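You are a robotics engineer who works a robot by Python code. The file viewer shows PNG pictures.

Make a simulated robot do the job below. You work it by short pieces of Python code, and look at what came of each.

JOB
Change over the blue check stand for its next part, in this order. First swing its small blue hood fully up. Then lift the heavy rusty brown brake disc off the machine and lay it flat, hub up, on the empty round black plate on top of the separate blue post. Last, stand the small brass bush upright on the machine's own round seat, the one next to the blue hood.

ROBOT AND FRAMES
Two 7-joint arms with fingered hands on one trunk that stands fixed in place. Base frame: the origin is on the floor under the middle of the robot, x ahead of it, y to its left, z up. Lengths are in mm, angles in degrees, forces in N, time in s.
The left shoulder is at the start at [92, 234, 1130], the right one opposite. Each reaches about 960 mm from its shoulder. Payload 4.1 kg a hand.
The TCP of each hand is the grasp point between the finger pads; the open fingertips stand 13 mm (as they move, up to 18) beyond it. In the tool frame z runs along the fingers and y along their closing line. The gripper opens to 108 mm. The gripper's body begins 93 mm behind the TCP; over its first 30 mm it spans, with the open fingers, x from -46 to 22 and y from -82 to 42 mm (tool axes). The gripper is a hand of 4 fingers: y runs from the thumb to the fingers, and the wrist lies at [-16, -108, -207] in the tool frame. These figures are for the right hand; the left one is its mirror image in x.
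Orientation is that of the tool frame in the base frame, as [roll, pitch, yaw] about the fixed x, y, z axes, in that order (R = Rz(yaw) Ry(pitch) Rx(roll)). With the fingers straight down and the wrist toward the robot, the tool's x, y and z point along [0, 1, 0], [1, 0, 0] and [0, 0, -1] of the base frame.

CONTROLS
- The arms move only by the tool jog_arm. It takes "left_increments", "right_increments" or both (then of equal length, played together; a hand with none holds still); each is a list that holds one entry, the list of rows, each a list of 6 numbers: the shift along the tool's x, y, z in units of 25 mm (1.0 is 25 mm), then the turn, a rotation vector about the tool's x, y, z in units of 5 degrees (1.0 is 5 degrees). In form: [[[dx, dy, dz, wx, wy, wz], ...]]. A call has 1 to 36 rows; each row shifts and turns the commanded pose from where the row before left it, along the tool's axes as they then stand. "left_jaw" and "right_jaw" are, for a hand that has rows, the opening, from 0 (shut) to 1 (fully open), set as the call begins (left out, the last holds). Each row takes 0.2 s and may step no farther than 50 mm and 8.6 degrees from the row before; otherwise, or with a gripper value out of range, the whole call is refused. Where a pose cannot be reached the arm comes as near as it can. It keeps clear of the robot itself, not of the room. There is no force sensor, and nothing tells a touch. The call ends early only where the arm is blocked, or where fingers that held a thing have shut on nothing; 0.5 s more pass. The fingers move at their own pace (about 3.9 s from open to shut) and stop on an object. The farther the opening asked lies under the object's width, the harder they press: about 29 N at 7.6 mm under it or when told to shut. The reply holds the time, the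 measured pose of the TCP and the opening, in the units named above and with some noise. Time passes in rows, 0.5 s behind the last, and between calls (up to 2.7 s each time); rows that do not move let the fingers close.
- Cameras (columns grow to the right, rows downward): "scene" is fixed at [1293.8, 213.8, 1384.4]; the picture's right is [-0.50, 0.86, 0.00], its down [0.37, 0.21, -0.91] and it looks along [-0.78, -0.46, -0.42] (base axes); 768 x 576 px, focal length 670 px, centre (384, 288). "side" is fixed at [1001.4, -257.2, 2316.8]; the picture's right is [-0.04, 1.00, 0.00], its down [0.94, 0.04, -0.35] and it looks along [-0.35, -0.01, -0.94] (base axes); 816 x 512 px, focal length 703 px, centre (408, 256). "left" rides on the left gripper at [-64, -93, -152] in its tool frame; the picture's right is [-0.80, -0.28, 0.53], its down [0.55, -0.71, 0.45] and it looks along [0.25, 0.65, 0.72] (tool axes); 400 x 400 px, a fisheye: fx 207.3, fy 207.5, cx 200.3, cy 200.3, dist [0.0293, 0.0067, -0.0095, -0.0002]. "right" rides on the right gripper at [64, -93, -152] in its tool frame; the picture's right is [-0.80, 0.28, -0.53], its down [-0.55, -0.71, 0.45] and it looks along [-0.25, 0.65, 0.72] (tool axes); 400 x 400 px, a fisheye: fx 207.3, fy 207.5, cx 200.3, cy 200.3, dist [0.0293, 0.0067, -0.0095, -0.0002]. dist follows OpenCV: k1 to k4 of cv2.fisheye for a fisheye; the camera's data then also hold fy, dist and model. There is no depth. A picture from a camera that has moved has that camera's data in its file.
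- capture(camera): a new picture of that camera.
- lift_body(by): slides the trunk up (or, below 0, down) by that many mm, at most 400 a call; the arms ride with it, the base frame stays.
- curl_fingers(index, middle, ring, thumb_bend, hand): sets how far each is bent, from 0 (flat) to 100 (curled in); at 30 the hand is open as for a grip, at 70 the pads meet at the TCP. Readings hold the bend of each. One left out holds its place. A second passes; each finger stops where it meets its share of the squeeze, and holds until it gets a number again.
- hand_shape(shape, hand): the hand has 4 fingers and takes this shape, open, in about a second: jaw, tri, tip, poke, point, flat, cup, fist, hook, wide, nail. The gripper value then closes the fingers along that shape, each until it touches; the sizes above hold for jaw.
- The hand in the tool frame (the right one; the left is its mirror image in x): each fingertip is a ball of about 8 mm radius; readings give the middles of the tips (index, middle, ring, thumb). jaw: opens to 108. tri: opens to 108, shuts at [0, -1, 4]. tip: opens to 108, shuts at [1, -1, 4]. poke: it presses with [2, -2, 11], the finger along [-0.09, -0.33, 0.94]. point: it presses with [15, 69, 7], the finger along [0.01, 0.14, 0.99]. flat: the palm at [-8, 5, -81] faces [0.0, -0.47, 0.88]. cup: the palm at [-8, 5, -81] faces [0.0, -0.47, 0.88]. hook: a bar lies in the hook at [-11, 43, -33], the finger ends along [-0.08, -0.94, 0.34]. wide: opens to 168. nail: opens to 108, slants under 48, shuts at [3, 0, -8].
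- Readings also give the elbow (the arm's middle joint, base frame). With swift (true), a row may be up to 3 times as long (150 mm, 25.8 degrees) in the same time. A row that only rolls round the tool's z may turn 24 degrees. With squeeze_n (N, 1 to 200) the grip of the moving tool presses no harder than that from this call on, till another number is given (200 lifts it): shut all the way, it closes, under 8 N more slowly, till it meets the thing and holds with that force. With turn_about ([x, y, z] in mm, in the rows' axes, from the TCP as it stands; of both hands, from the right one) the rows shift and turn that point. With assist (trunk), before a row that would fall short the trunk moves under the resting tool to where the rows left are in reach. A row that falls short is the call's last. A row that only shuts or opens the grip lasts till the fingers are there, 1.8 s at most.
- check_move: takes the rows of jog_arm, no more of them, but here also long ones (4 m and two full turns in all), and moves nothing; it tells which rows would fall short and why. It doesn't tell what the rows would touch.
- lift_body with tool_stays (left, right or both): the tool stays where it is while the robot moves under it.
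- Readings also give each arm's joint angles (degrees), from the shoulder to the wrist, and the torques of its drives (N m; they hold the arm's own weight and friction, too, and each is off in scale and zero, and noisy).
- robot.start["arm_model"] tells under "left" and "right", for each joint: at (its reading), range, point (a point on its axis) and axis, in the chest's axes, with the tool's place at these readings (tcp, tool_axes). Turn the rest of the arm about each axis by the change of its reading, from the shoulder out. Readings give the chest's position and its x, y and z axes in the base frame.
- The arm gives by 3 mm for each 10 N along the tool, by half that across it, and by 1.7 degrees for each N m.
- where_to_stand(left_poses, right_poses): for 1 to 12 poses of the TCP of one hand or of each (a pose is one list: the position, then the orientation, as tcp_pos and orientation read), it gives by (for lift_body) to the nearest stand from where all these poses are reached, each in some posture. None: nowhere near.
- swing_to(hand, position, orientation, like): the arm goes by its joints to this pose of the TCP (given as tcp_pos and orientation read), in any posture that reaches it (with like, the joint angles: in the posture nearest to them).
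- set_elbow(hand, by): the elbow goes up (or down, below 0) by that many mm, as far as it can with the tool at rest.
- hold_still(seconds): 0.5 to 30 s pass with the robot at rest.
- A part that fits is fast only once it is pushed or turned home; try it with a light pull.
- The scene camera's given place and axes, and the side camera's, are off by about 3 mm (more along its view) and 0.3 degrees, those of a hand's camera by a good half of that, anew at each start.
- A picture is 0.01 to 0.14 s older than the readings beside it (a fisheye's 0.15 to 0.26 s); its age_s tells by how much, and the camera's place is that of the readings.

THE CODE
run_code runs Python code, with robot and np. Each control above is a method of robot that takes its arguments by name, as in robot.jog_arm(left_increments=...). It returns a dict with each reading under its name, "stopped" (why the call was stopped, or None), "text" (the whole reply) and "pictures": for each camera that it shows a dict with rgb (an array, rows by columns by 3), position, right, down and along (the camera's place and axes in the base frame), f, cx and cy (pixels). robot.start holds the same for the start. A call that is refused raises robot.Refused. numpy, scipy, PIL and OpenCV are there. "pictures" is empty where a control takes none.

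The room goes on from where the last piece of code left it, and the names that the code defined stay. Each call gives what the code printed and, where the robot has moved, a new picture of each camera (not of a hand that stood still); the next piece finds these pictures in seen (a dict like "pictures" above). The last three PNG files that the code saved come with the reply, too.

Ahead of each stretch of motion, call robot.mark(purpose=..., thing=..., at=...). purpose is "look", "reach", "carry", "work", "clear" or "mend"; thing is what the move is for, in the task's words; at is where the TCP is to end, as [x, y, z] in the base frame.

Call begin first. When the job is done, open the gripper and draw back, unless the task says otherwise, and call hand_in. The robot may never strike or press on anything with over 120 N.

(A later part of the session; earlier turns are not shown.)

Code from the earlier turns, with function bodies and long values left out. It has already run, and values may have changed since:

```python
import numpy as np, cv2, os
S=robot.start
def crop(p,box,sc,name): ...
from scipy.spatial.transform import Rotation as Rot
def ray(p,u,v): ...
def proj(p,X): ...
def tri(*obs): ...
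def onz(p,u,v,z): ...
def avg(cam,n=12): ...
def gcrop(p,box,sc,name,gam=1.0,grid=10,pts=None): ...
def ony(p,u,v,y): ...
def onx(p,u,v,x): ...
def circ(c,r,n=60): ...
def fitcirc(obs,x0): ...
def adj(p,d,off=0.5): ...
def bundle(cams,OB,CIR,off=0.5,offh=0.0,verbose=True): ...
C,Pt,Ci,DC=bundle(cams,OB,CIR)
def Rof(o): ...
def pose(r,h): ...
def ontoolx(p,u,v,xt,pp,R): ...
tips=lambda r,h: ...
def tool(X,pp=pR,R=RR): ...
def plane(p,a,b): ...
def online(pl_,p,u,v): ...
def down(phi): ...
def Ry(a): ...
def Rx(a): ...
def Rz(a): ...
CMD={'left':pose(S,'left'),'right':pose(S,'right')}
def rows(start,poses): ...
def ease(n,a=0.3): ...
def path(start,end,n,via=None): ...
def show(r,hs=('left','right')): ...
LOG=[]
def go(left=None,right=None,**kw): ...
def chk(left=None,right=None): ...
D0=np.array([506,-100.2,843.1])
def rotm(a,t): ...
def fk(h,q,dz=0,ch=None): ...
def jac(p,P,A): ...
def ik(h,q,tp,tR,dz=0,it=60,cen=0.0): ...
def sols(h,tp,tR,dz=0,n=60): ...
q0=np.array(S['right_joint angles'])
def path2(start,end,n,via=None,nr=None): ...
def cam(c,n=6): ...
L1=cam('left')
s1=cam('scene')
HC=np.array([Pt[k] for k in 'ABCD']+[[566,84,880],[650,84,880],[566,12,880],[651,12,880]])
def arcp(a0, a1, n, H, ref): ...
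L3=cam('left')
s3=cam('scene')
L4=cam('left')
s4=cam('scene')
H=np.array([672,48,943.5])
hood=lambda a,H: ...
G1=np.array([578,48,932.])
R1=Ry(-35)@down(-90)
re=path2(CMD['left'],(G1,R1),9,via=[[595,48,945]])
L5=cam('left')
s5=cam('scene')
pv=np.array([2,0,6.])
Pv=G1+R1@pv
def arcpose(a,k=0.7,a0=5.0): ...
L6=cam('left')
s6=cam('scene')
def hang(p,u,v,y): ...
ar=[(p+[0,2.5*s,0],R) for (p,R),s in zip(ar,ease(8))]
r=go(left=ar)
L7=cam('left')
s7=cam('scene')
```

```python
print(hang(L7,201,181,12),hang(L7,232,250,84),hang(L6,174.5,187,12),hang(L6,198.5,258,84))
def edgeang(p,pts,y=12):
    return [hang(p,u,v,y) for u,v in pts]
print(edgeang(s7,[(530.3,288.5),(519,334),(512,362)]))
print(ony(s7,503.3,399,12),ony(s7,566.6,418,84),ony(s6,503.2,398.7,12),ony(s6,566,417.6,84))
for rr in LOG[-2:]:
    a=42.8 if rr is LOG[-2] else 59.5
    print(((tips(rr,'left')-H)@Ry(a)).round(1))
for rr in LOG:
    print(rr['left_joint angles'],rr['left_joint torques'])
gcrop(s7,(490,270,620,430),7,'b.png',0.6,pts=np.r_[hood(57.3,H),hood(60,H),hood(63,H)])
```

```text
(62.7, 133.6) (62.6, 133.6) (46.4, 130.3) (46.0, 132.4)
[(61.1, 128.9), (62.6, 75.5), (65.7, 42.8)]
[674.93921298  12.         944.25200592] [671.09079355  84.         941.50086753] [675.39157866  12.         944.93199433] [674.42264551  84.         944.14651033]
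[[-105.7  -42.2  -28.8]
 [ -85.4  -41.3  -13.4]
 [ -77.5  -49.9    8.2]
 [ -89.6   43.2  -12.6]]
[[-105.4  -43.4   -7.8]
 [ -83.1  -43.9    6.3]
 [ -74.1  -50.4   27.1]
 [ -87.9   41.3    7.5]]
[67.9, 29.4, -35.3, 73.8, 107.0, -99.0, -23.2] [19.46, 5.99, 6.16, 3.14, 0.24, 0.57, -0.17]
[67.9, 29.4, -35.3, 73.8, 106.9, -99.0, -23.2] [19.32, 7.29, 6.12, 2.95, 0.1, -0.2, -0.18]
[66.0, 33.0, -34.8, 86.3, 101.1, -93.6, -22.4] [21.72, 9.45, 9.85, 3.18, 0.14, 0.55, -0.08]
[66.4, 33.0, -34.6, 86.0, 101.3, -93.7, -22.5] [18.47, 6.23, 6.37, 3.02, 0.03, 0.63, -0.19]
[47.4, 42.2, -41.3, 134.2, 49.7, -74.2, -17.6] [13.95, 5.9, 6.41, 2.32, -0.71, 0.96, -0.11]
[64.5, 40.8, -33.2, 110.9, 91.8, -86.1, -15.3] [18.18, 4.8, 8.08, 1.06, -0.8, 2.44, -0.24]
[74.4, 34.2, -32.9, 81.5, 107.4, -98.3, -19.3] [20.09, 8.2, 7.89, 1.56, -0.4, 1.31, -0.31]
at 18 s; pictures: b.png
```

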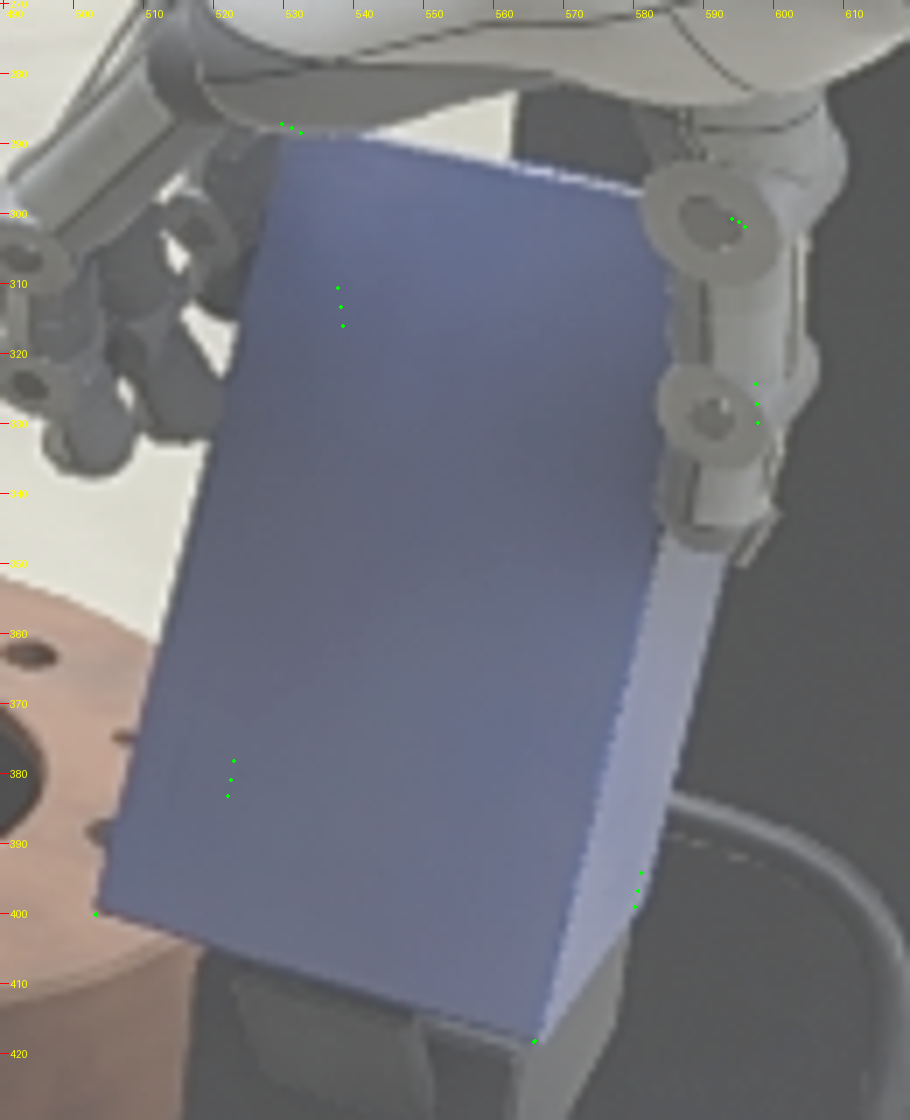

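```python
a0=62.7
G2=H+Ry(a0)@np.array([-96,0,-25.]);G2[1]=48.5;R2=Ry(20)@down(-90)
print(G2,((np.array([[-9,44,4],[9,44,4],[28,44,0],[4,-44,3]])@R2.T+G2-H)@Ry(a0)).round())
robot.mark(purpose='mend',thing='small blue hood',at=G2.round().tolist())
r=go(left=[CMD['left']]*3+path(CMD['left'],(G2,R2),4),left_jaw=0.82)
r=go(left=[CMD['left']],left_jaw=0.0,squeeze_n=20)
L8=cam('left');s8=cam('scene')
ar=[(H+Ry(6*s)@(G2-H),Ry(6*s)@R2) for s in ease(4)]
robot.mark(purpose='work',thing='small blue hood',at=ar[-1][0].round().tolist())
r=go(left=ar);print(CMD['left'][0])
L9=cam('left');s9=cam('scene')
gcrop(s8,(490,270,620,430),6,'a.png',0.6,pts=hood(63,H))
gcrop(s9,(490,270,620,430),6,'b.png',0.6,pts=np.r_[hood(63,H),hood(69,H)])
gcrop(L9,(100,100,340,380),4.2,'c.png',0.7,pts=hood(63,H))
```

```text
[ 605.75421195   48.5        1017.34101547] [[-100.  -43.  -34.]
 [ -87.  -43.  -22.]
 [ -75.  -43.   -6.]
 [ -91.   44.  -24.]]
t 20.7 stopped None chest [5.1, -2.2, 1110.6]
left {'tcp_pos': [604.1, 49.1, 1017.0], 'orientation': [-179.9, 19.6, -0.2], 'gripper_width': 88.0, 'shape': 'jaw', 'bend': [38.0, 37.0, 37.0, 37.0], 'fingertips': [[-8.8, 52.3, 3.7], [10.6, 51.3, 4.2], [27.7, 53.5, 0.6], [5.9, -51.4, 2.6]], 'joint angles': [71.1, 35.4, -32.5, 87.9, 108.8, -97.2, -15.0], 'joint torques': [18.14, 6.66, 6.75, 2.11, 0.09, 0.63, -0.2], 'elbow': [447.0, 361.6, 1062.4]}
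t 22.6 stopped None chest [5.2, -2.4, 1110.6]
left {'tcp_pos': [604.5, 48.6, 1016.9], 'orientation': [-179.7, 19.8, -0.2], 'gripper_width': 66.4, 'shape': 'jaw', 'bend': [43.0, 43.0, 43.0, 48.0], 'fingertips': [[-9.2, 42.1, 4.2], [10.2, 44.4, 3.8], [26.9, 44.4, 0.4], [4.3, -40.8, 3.4]], 'joint angles': [71.1, 35.3, -32.6, 87.8, 108.8, -97.2, -15.0], 'joint torques': [18.14, 7.41, 7.05, 2.43, 0.04, 0.62, -0.15], 'elbow': [450.2, 361.2, 1066.7]}
t 23.9 stopped None chest [3.5, -1.3, 1110.9]
left {'tcp_pos': [608.8, 49.5, 1019.7], 'orientation': [-179.8, 26.1, -0.2], 'gripper_width': 64.9, 'shape': 'jaw', 'bend': [43.0, 43.0, 44.0, 48.0], 'fingertips': [[-9.2, 42.1, 4.2], [9.1, 44.6, 3.4], [26.9, 44.4, 0.4], [4.3, -40.8, 3.4]], 'joint angles': [72.8, 33.2, -32.7, 80.4, 112.1, -100.5, -15.0], 'joint torques': [23.25, 9.02, 9.87, 0.81, -1.13, 3.3, -0.33], 'elbow': [453.4, 345.2, 1069.4]}
[ 613.83560118   48.5        1023.86107709]
at 24 s; pictures: scene, left, side, a.png, b.png, c.png
```

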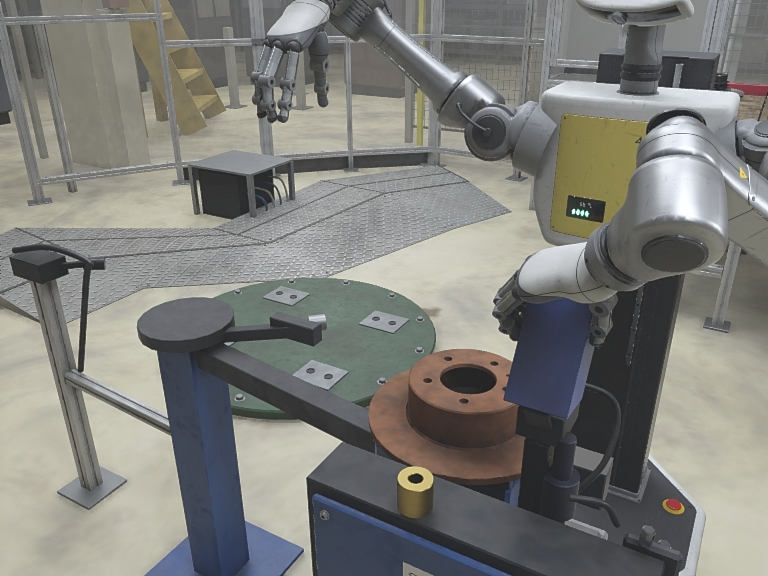

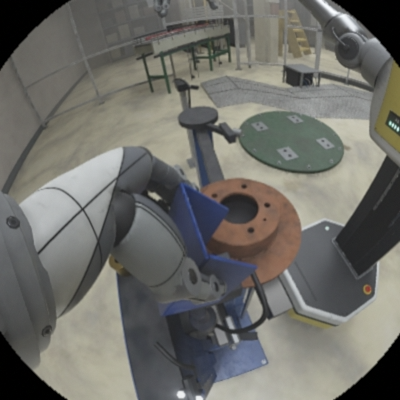

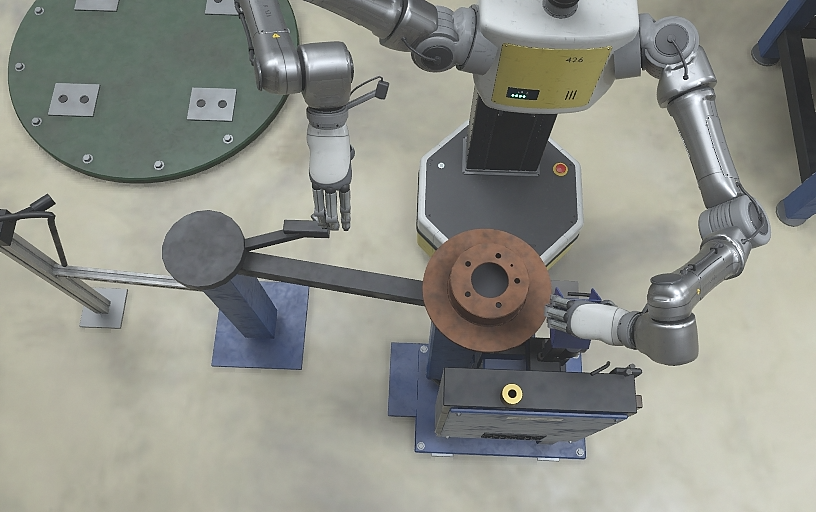

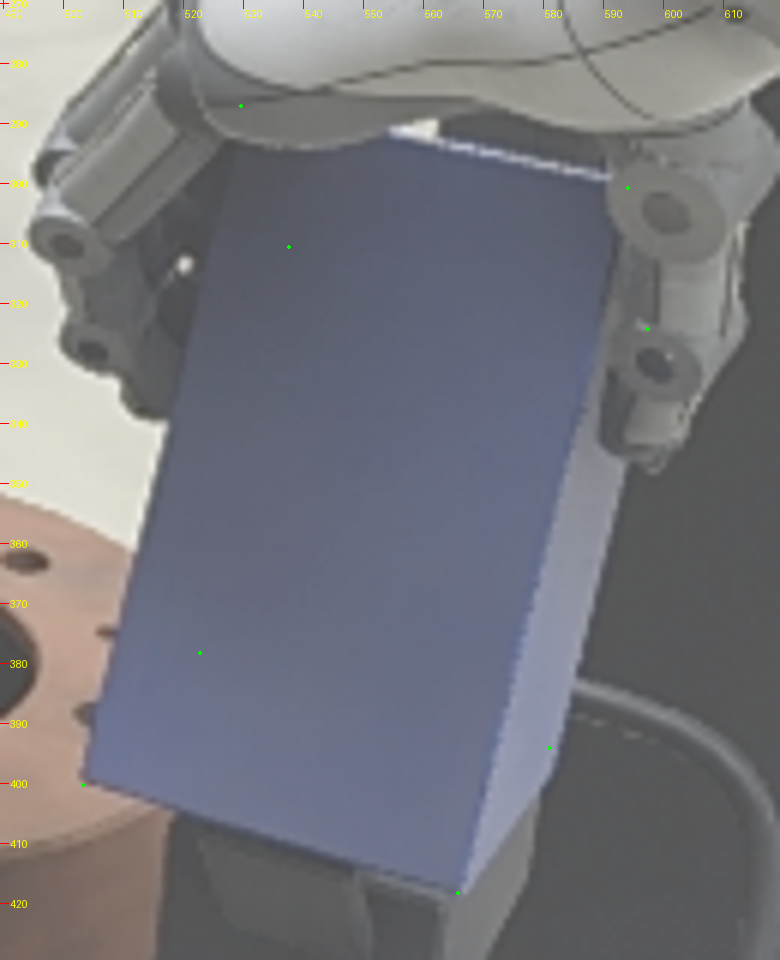

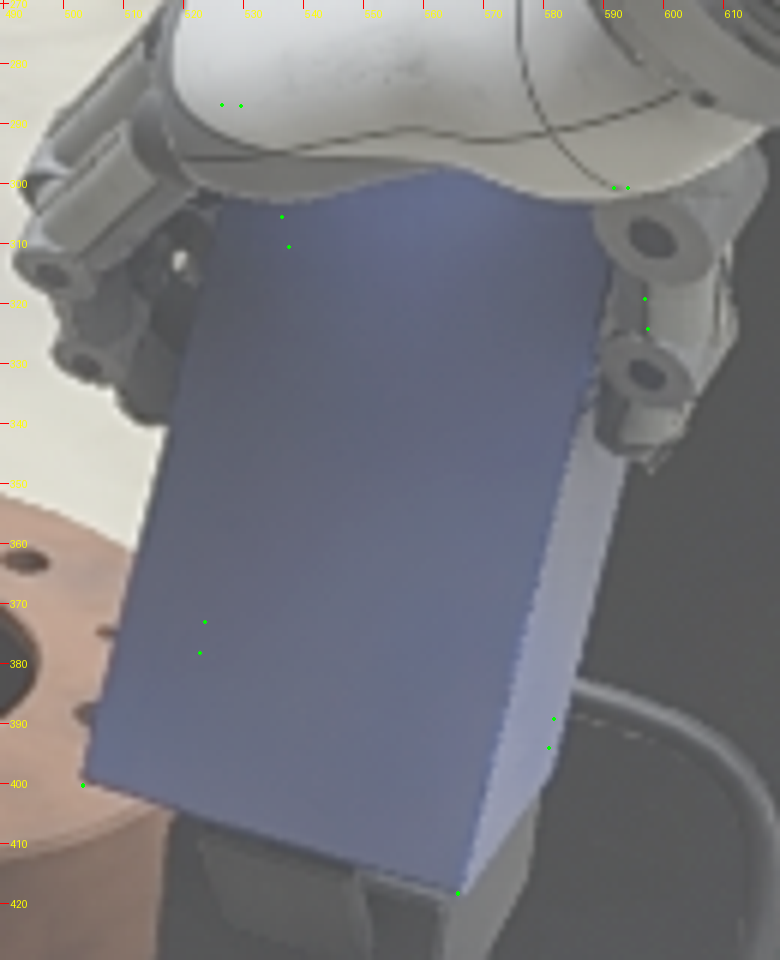

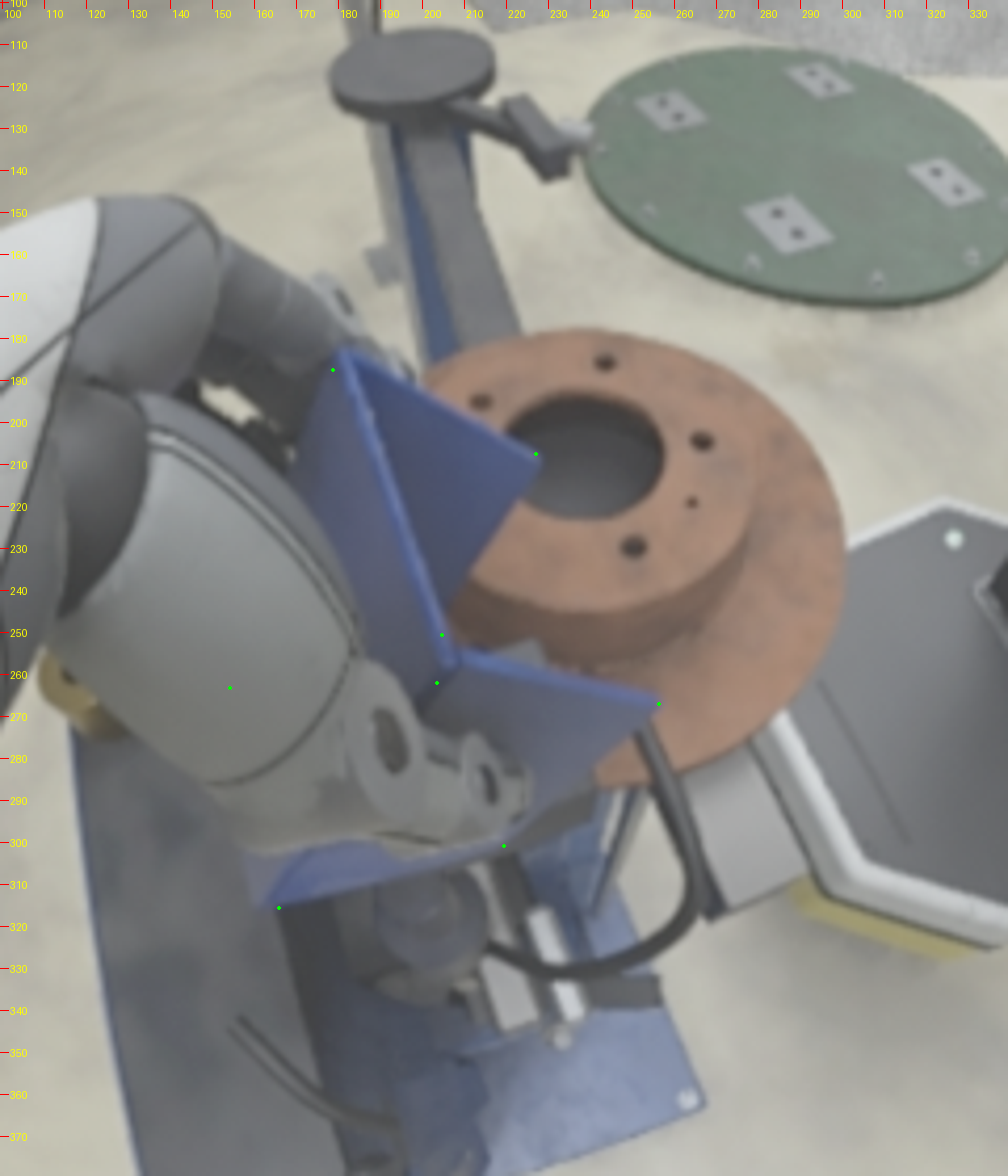

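```python
p0,R0=CMD['left']
pk=np.array([610,220,1150.])
out=[CMD['left']]*3+path2(CMD['left'],(pk,Ry(12)@down(-90)),13,via=[p0+[40,0,75],p0+[45,0,135]])
for p_,R_ in out[3:]:print(p_.round(),((p_-H)@Ry(63)).round())
robot.mark(purpose='clear',thing='small blue hood',at=pk.tolist())
r=go(left=out,left_jaw=1.0,squeeze_n=200)
s10=cam('scene');d10=cam('side')
gcrop(s10,(490,270,620,430),6,'a.png',0.6,pts=hood(63,H))
gcrop(d10,(515,265,625,385),8,'b.png',0.6,pts=hood(63,H))
```

```text
[ 616.   49. 1027.] [-100.    1.  -12.]
[ 620.   49. 1036.] [-106.    1.   -4.]
[ 627.   49. 1052.] [-117.    1.    9.]
[ 635.   50. 1072.] [-131.    2.   26.]
[ 642.   55. 1092.] [-146.    7.   40.]
[ 645.   64. 1110.] [-161.   16.   51.]
[ 645.   78. 1126.] [-175.   30.   59.]
[ 642.   99. 1138.] [-187.   51.   61.]
[ 635.  128. 1146.] [-197.   80.   59.]
[ 626.  163. 1150.] [-205.  115.   53.]
[ 618.  193. 1151.] [-209.  145.   46.]
[ 612.  213. 1150.] [-212.  165.   40.]
[ 610.  220. 1150.] [-212.  172.   39.]
t 29.3 stopped None chest [4.8, -1.3, 1112.1]
left {'tcp_pos': [607.4, 221.3, 1148.9], 'orientation': [180.0, 12.0, -0.2], 'gripper_width': 103.0, 'shape': 'jaw', 'bend': [30.0, 30.0, 30.0, 32.0], 'fingertips': [[-8.5, 61.5, 3.3], [9.8, 61.8, 4.0], [27.1, 62.7, -0.6], [7.2, -61.0, 1.9]], 'joint angles': [81.5, 57.7, -34.8, 82.4, 125.0, -103.7, -27.5], 'joint torques': [17.34, 6.73, 6.23, 0.02, 0.06, 0.54, -0.12], 'elbow': [396.2, 465.5, 1179.6]}
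at 29 s; pictures: scene, left, side, a.png, b.png
```

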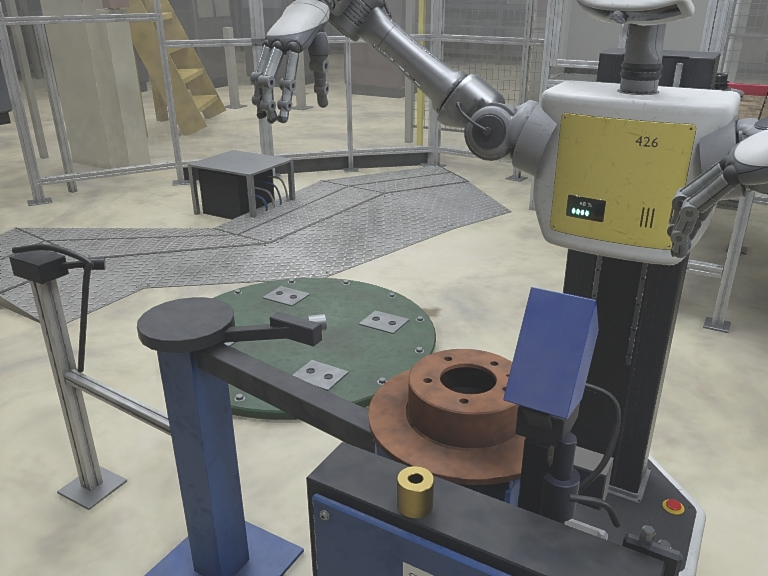

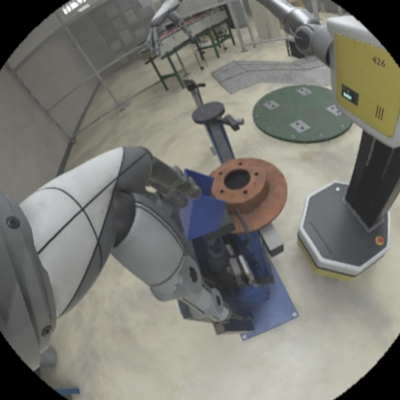

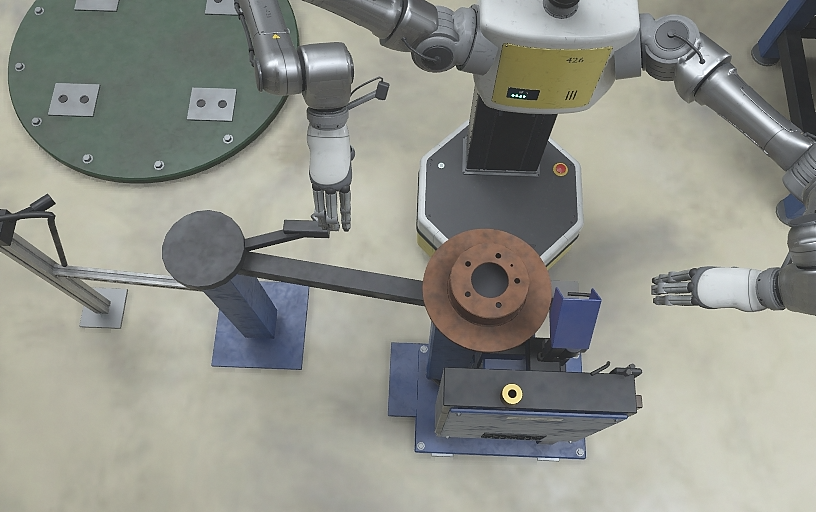

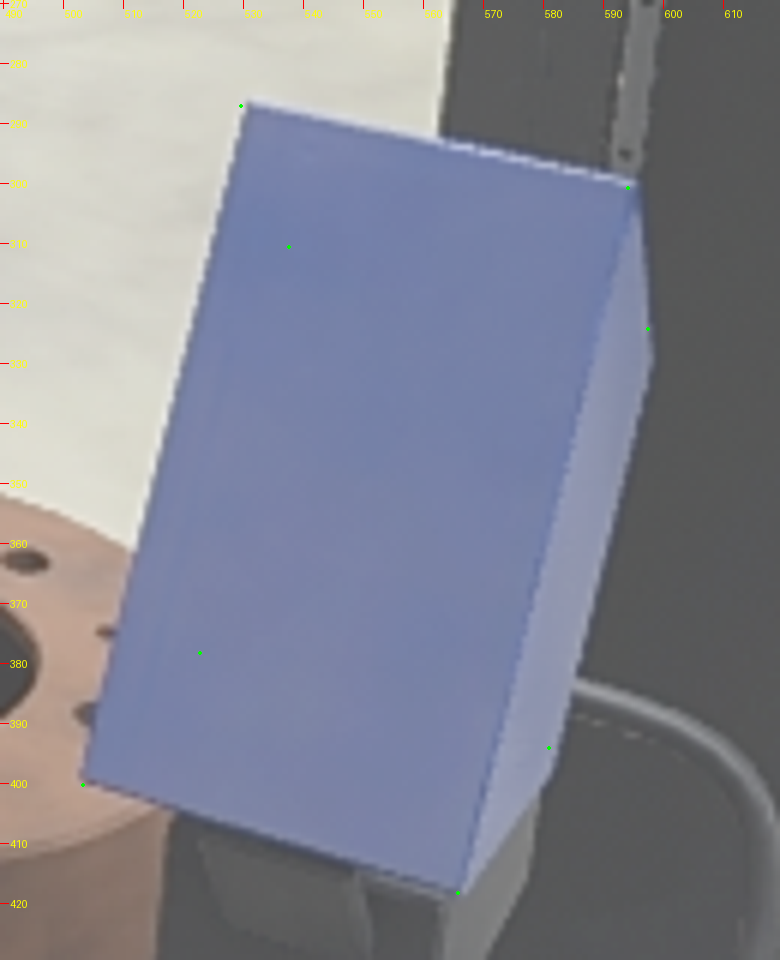

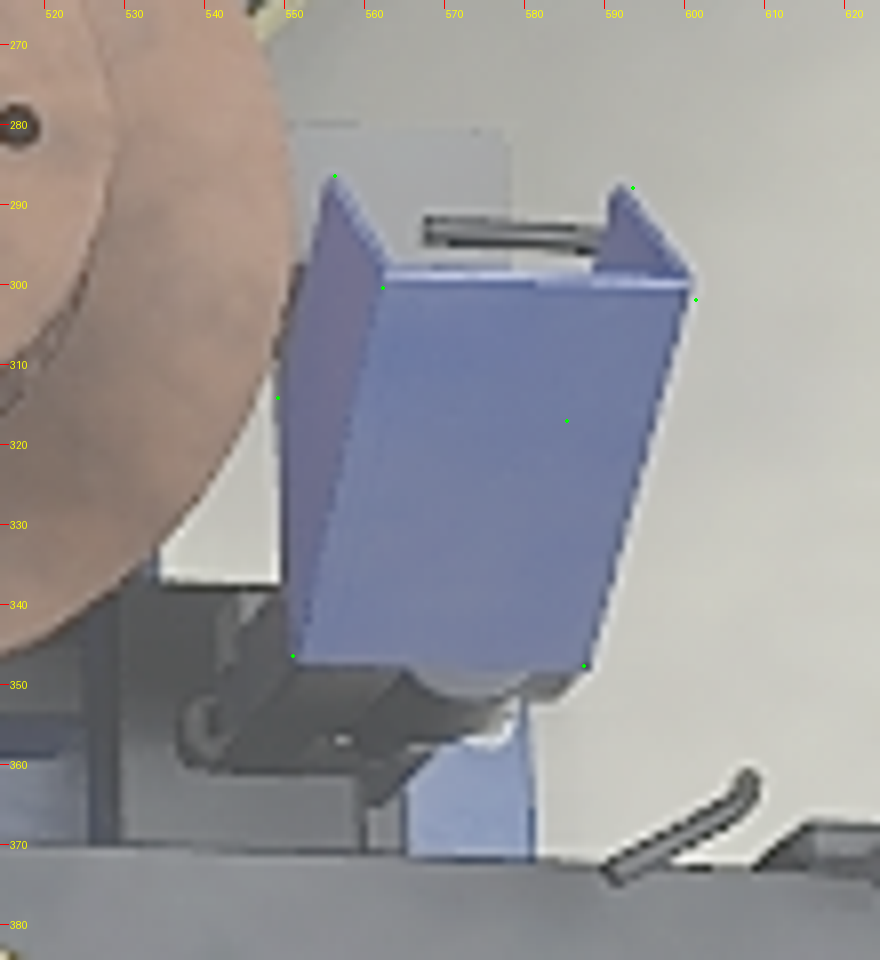

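```python
def camtool(p,h):  # tool pose from hand camera data
    p0=S['pictures'][h];pp,R=pose(S,h)
    M0=np.c_[p0['right'],p0['down'],p0['along']];M=np.c_[p['right'],p['down'],p['along']]
    Rn=M@M0.T@R;return np.array(p['position'])-Rn@R.T@(np.array(p0['position'])-pp),Rn
for nm_,Lp,sp,fe in [('jaw94',L1,s1,{'IP':((217.6,296),(588.5,412.5))}),
  ('jaw68',L3,s3,{'IP':((216.3,288),(585,396)),'MCP':((192.8,276),(586,372))}),
  ('jaw92',L4,s4,{'IP':((217.4,296),(591.5,394.8)),'MCP':((192.8,275),(588,369))}),
  ('fing',L5,s5,{'IP':((215.8,282),(597.4,370)),'MCP':((193,265.5),(603,340)),'iPIP':((185.5,171),(533,339))})]:
    for k,(a,b) in fe.items():
        X,e=tri((Lp,*a),(sp,*b));print(nm_,k,tool(X,*camtool(Lp,'left')),e)
# wrench estimates
def wrench(h,q,dt):
    p,R,P,A=fk(h,q);J=np.cross(A,p-P)/1000
    return np.linalg.lstsq(J[:6],np.array(dt)[:6],rcond=None)[0].round(1)
print(wrench('left',[66.0,33.0,-34.8,86.3,101.1,-93.6,-22.4],np.array([21.72,9.45,9.85,3.18,.14,.55,0])-[18.47,6.23,6.37,3.02,.03,.63,0]))
print(wrench('left',[74.4,34.2,-32.9,81.5,107.4,-98.3,-19.3],np.array([20.09,8.2,7.89,1.56,-.4,1.31,0])-[18.7,6.6,6.6,2.0,.05,.63,0]))
print(wrench('left',[72.8,33.2,-32.7,80.4,112.1,-100.5,-15.0],np.array([23.25,9.02,9.87,.81,-1.13,3.3,0])-[18.7,6.6,6.6,2.1,.05,.63,0]))
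pts=np.r_[circ([506,-100.2,843.1],86),circ([506,-100.2,843.1],41.5),circ([506,-100.2,836],41.5),circ([506,-100.2,782],146),circ([506,-100.2,782],88),circ([506,-100.2,772],146)]
gcrop(s10,(355,335,545,525),6,'a.png',0.6,pts=np.r_[pts,circ([506,-100.2,772],80)])
gcrop(L5,(200,35,380,235),6,'b.png',0.5,pts=pts)
gcrop(L5,(200,35,400,335),4,'c.png',0.4)
```

```text
jaw94 IP [  2.7 -52.    0.5] [0.4, 0.4]
jaw68 IP [ -1.  -46.   -4.9] [0.7, 0.7]
jaw68 MCP [ -4.4 -44.1 -40.8] [0.1, 0.1]
jaw92 IP [ -0.2 -52.3  -6.2] [0.9, 0.9]
jaw92 MCP [ -5.  -44.4 -41.3] [0.5, 0.5]
fing IP [ -6.1 -43.2 -15.3] [2.4, 2.4]
fing MCP [-11.9 -40.4 -52.7] [3.0, 3.0]
fing iPIP [-23.7  49.  -36. ] [0.2, 0.2]
[0.3 4.7 8.2]
[3.3 1.  2.9]
[11.7 -1.8  7.4]
at 29 s; pictures: a.png, b.png, c.png
```

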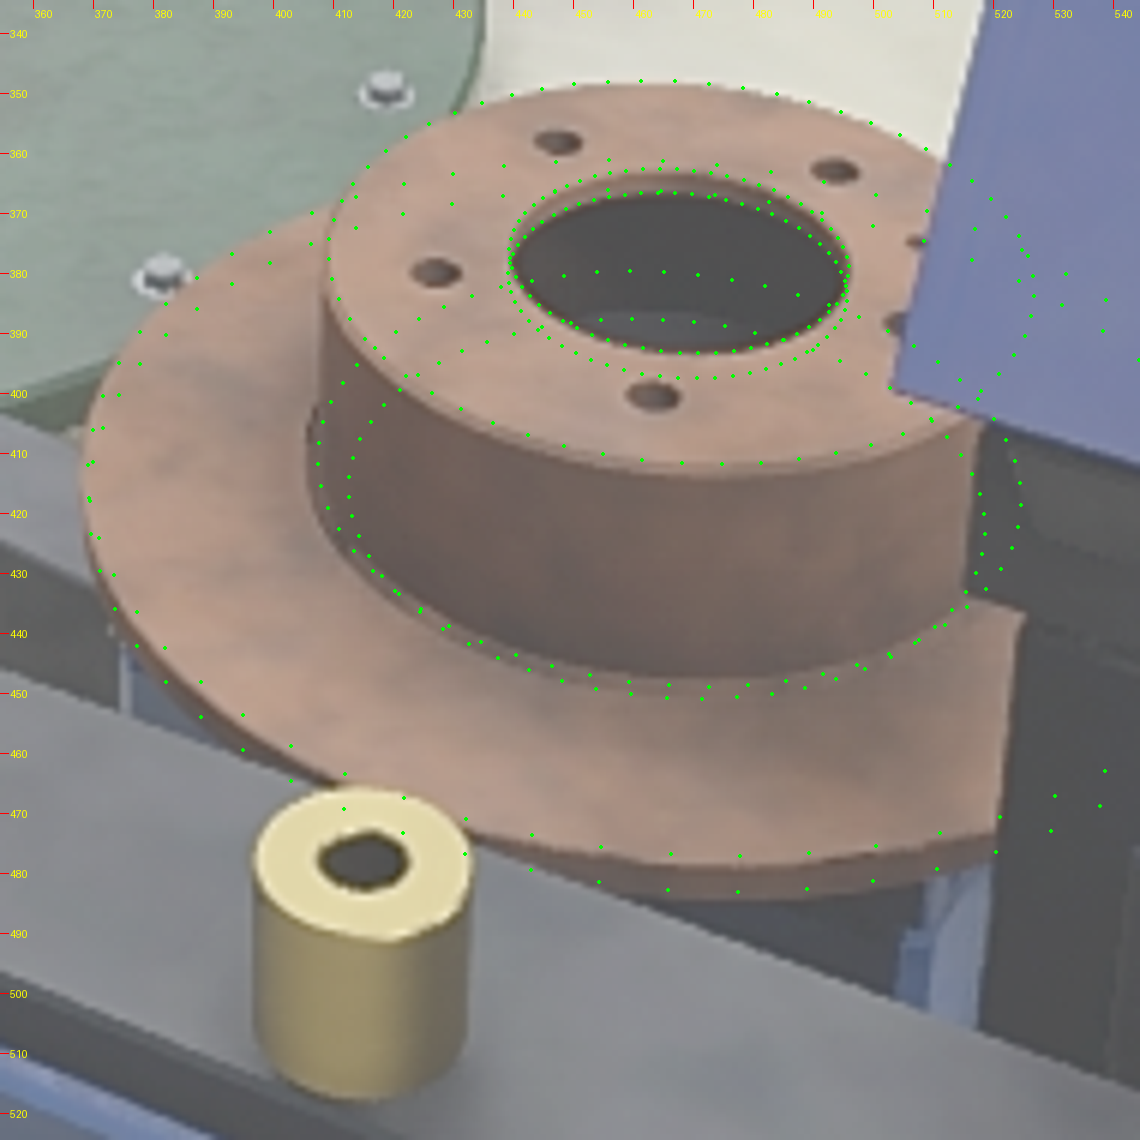

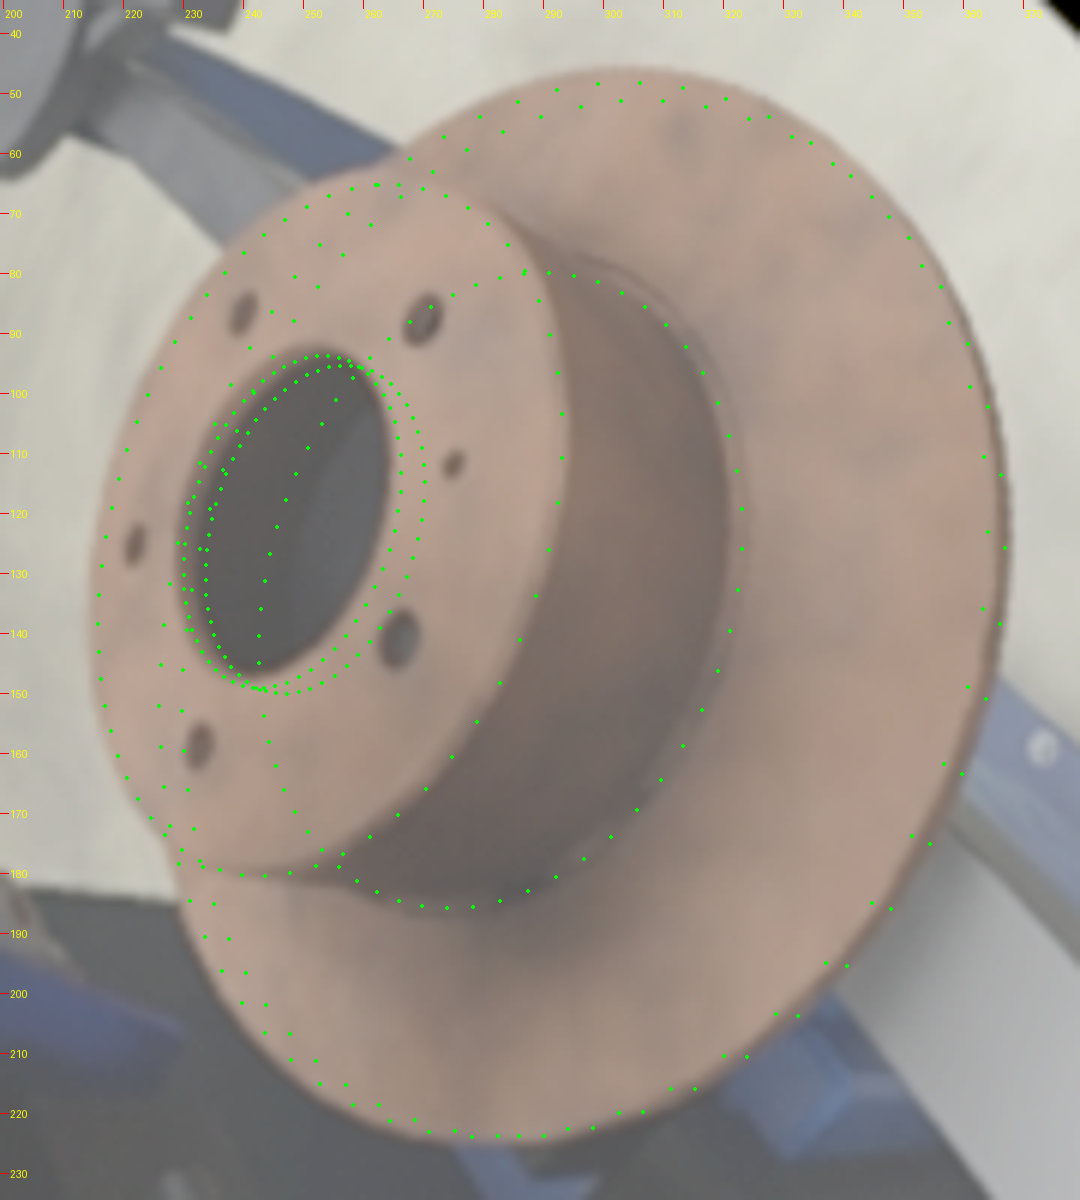

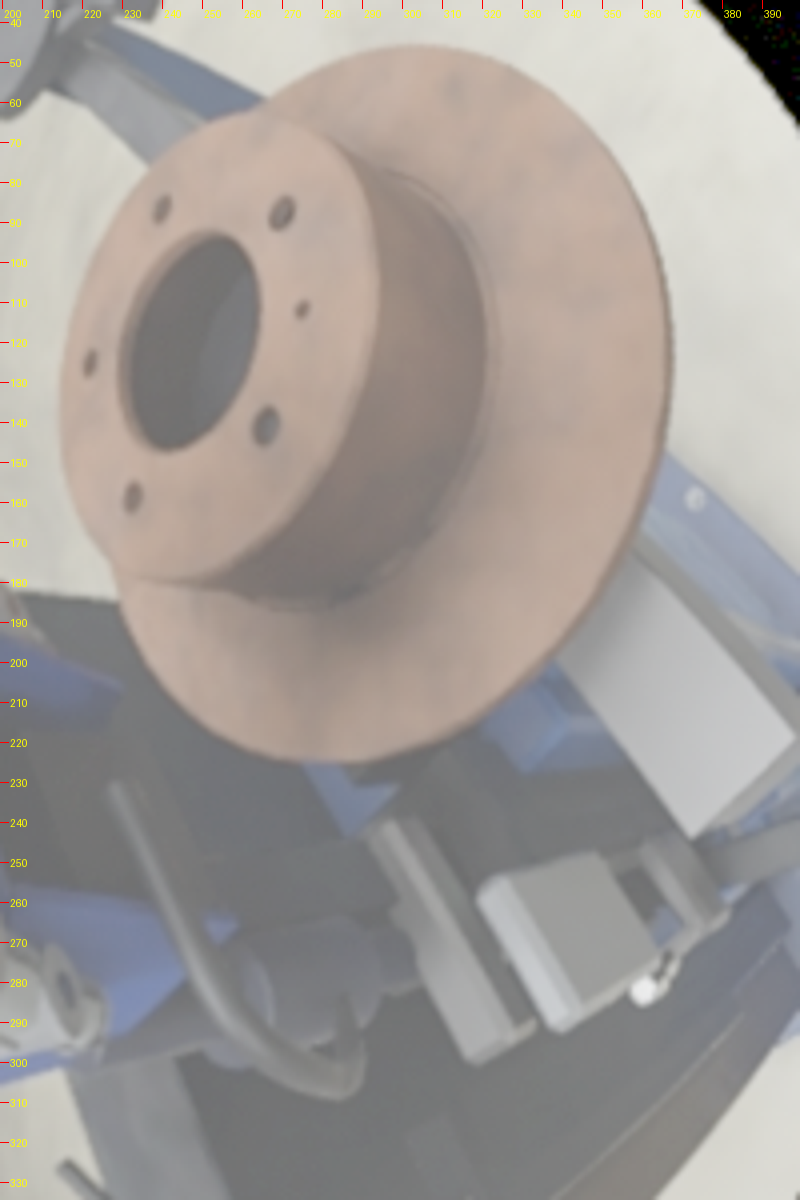

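```python
phi=-15;RD=down(phi);u=RD[:,1]
hov=D0+u*38+[0,0,55]
qh,e=ik('right',[79,54,-66,119,-122,92,-88],hov,RD);print(qh.round(),e)
for s in np.linspace(0,1,9):print(fk('right',q0+(qh-q0)*s)[0].round())
robot.mark(purpose='reach',thing='rusty brown brake disc',at=hov.round().tolist())
r=robot.swing_to(hand='right',position=hov.tolist(),orientation=Rot.from_matrix(RD).as_euler('xyz',degrees=True).tolist(),like=qh.tolist())
show(r,['right']);CMD['right']=(hov,RD);LOG.append(r);print(hov)
```

```text
[  79.   51.  -68.  120. -125.   97.  -83.] 0.006176759806334385
[ 475. -393. 1207.]
[ 477. -419. 1151.]
[ 488. -417. 1092.]
[ 503. -390. 1035.]
[ 519. -345.  987.]
[ 532. -288.  950.]
[ 540. -226.  924.]
[ 543. -166.  907.]
[ 543. -110.  898.]
t 32.9 stopped None chest [5.0, 1.3, 1111.4]
right {'tcp_pos': [542.3, -110.1, 897.4], 'orientation': [-179.8, 0.1, 74.9], 'gripper_width': 108.0, 'shape': 'jaw', 'bend': [30.0, 30.0, 30.0, 30.0], 'fingertips': [[8.8, 60.4, 4.1], [-9.7, 62.1, 4.2], [-28.2, 61.6, 0.6], [-6.3, -61.4, 2.3]], 'joint angles': [80.1, 51.3, -68.5, 120.4, -124.4, 96.7, -82.3], 'joint torques': [22.37, 6.12, 8.51, -0.03, -0.21, 0.23, 0.17], 'elbow': [421.4, -427.2, 1139.0]}
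[ 542.7051814  -110.03512371  898.1       ]
at 33 s; pictures: scene, right, side
```

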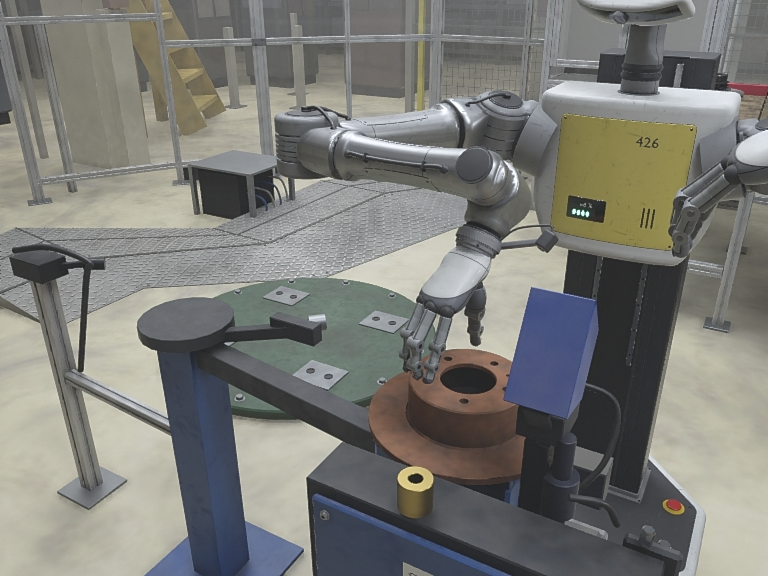

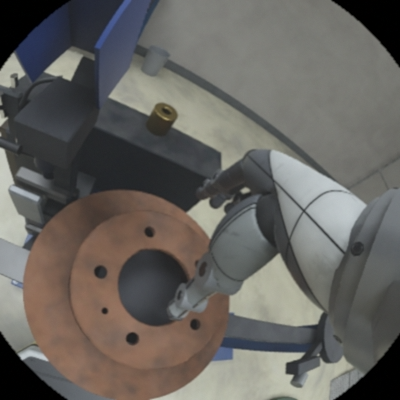

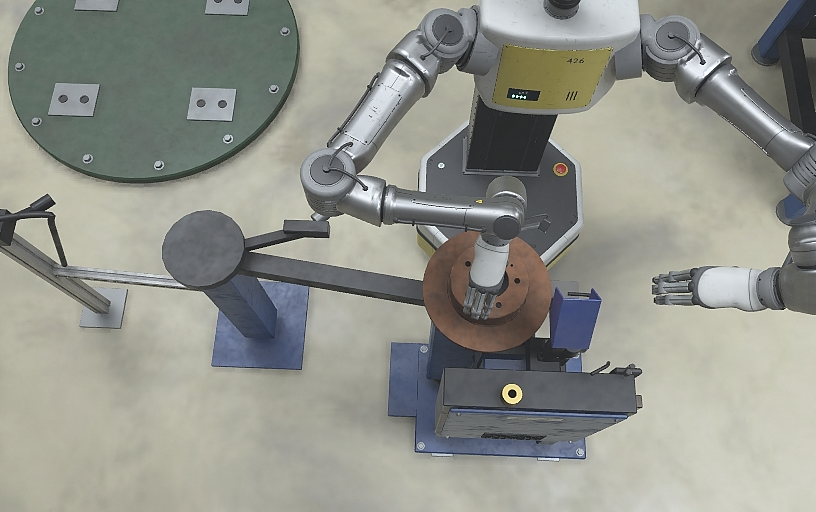

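```python
R1p=cam('right');s11=cam('scene');d11=cam('side');l11=cam('left')
r=robot.curl_fingers(thumb_bend=85,hand='right');show(r,['right'])
R2p=cam('right');s12=cam('scene');l12=cam('left')
HO=np.array([Pt['h%d'%i] for i in range(1,6)])
gcrop(R2p,(60,140,300,380),4.5,'a.png',0.7,pts=np.r_[HO,tips(r,'right'),circ(D0,41.5)])
gcrop(s12,(390,240,520,400),7,'b.png',0.7,pts=tips(r,'right'))
gcrop(l12,(190,110,290,210),9,'c.png',0.7,pts=tips(r,'right'))
```

```text
t 34.0 stopped None chest [5.0, 1.2, 1111.4]
right {'tcp_pos': [542.3, -110.2, 897.3], 'orientation': [-179.8, 0.1, 74.9], 'gripper_width': 29.9, 'shape': 'fingers', 'bend': [30.0, 30.0, 30.0, 85.0], 'fingertips': [[8.8, 60.4, 4.1], [-9.7, 62.1, 4.2], [-28.2, 61.6, 0.6], [6.6, 18.6, -10.5]], 'joint angles': [80.1, 51.3, -68.5, 120.4, -124.4, 96.7, -82.3], 'joint torques': [23.17, 5.75, 8.73, 0.19, -0.24, 0.34, 0.14], 'elbow': [421.4, -427.2, 1139.0]}
at 34 s; pictures: scene, right, side, a.png, b.png, c.png
```

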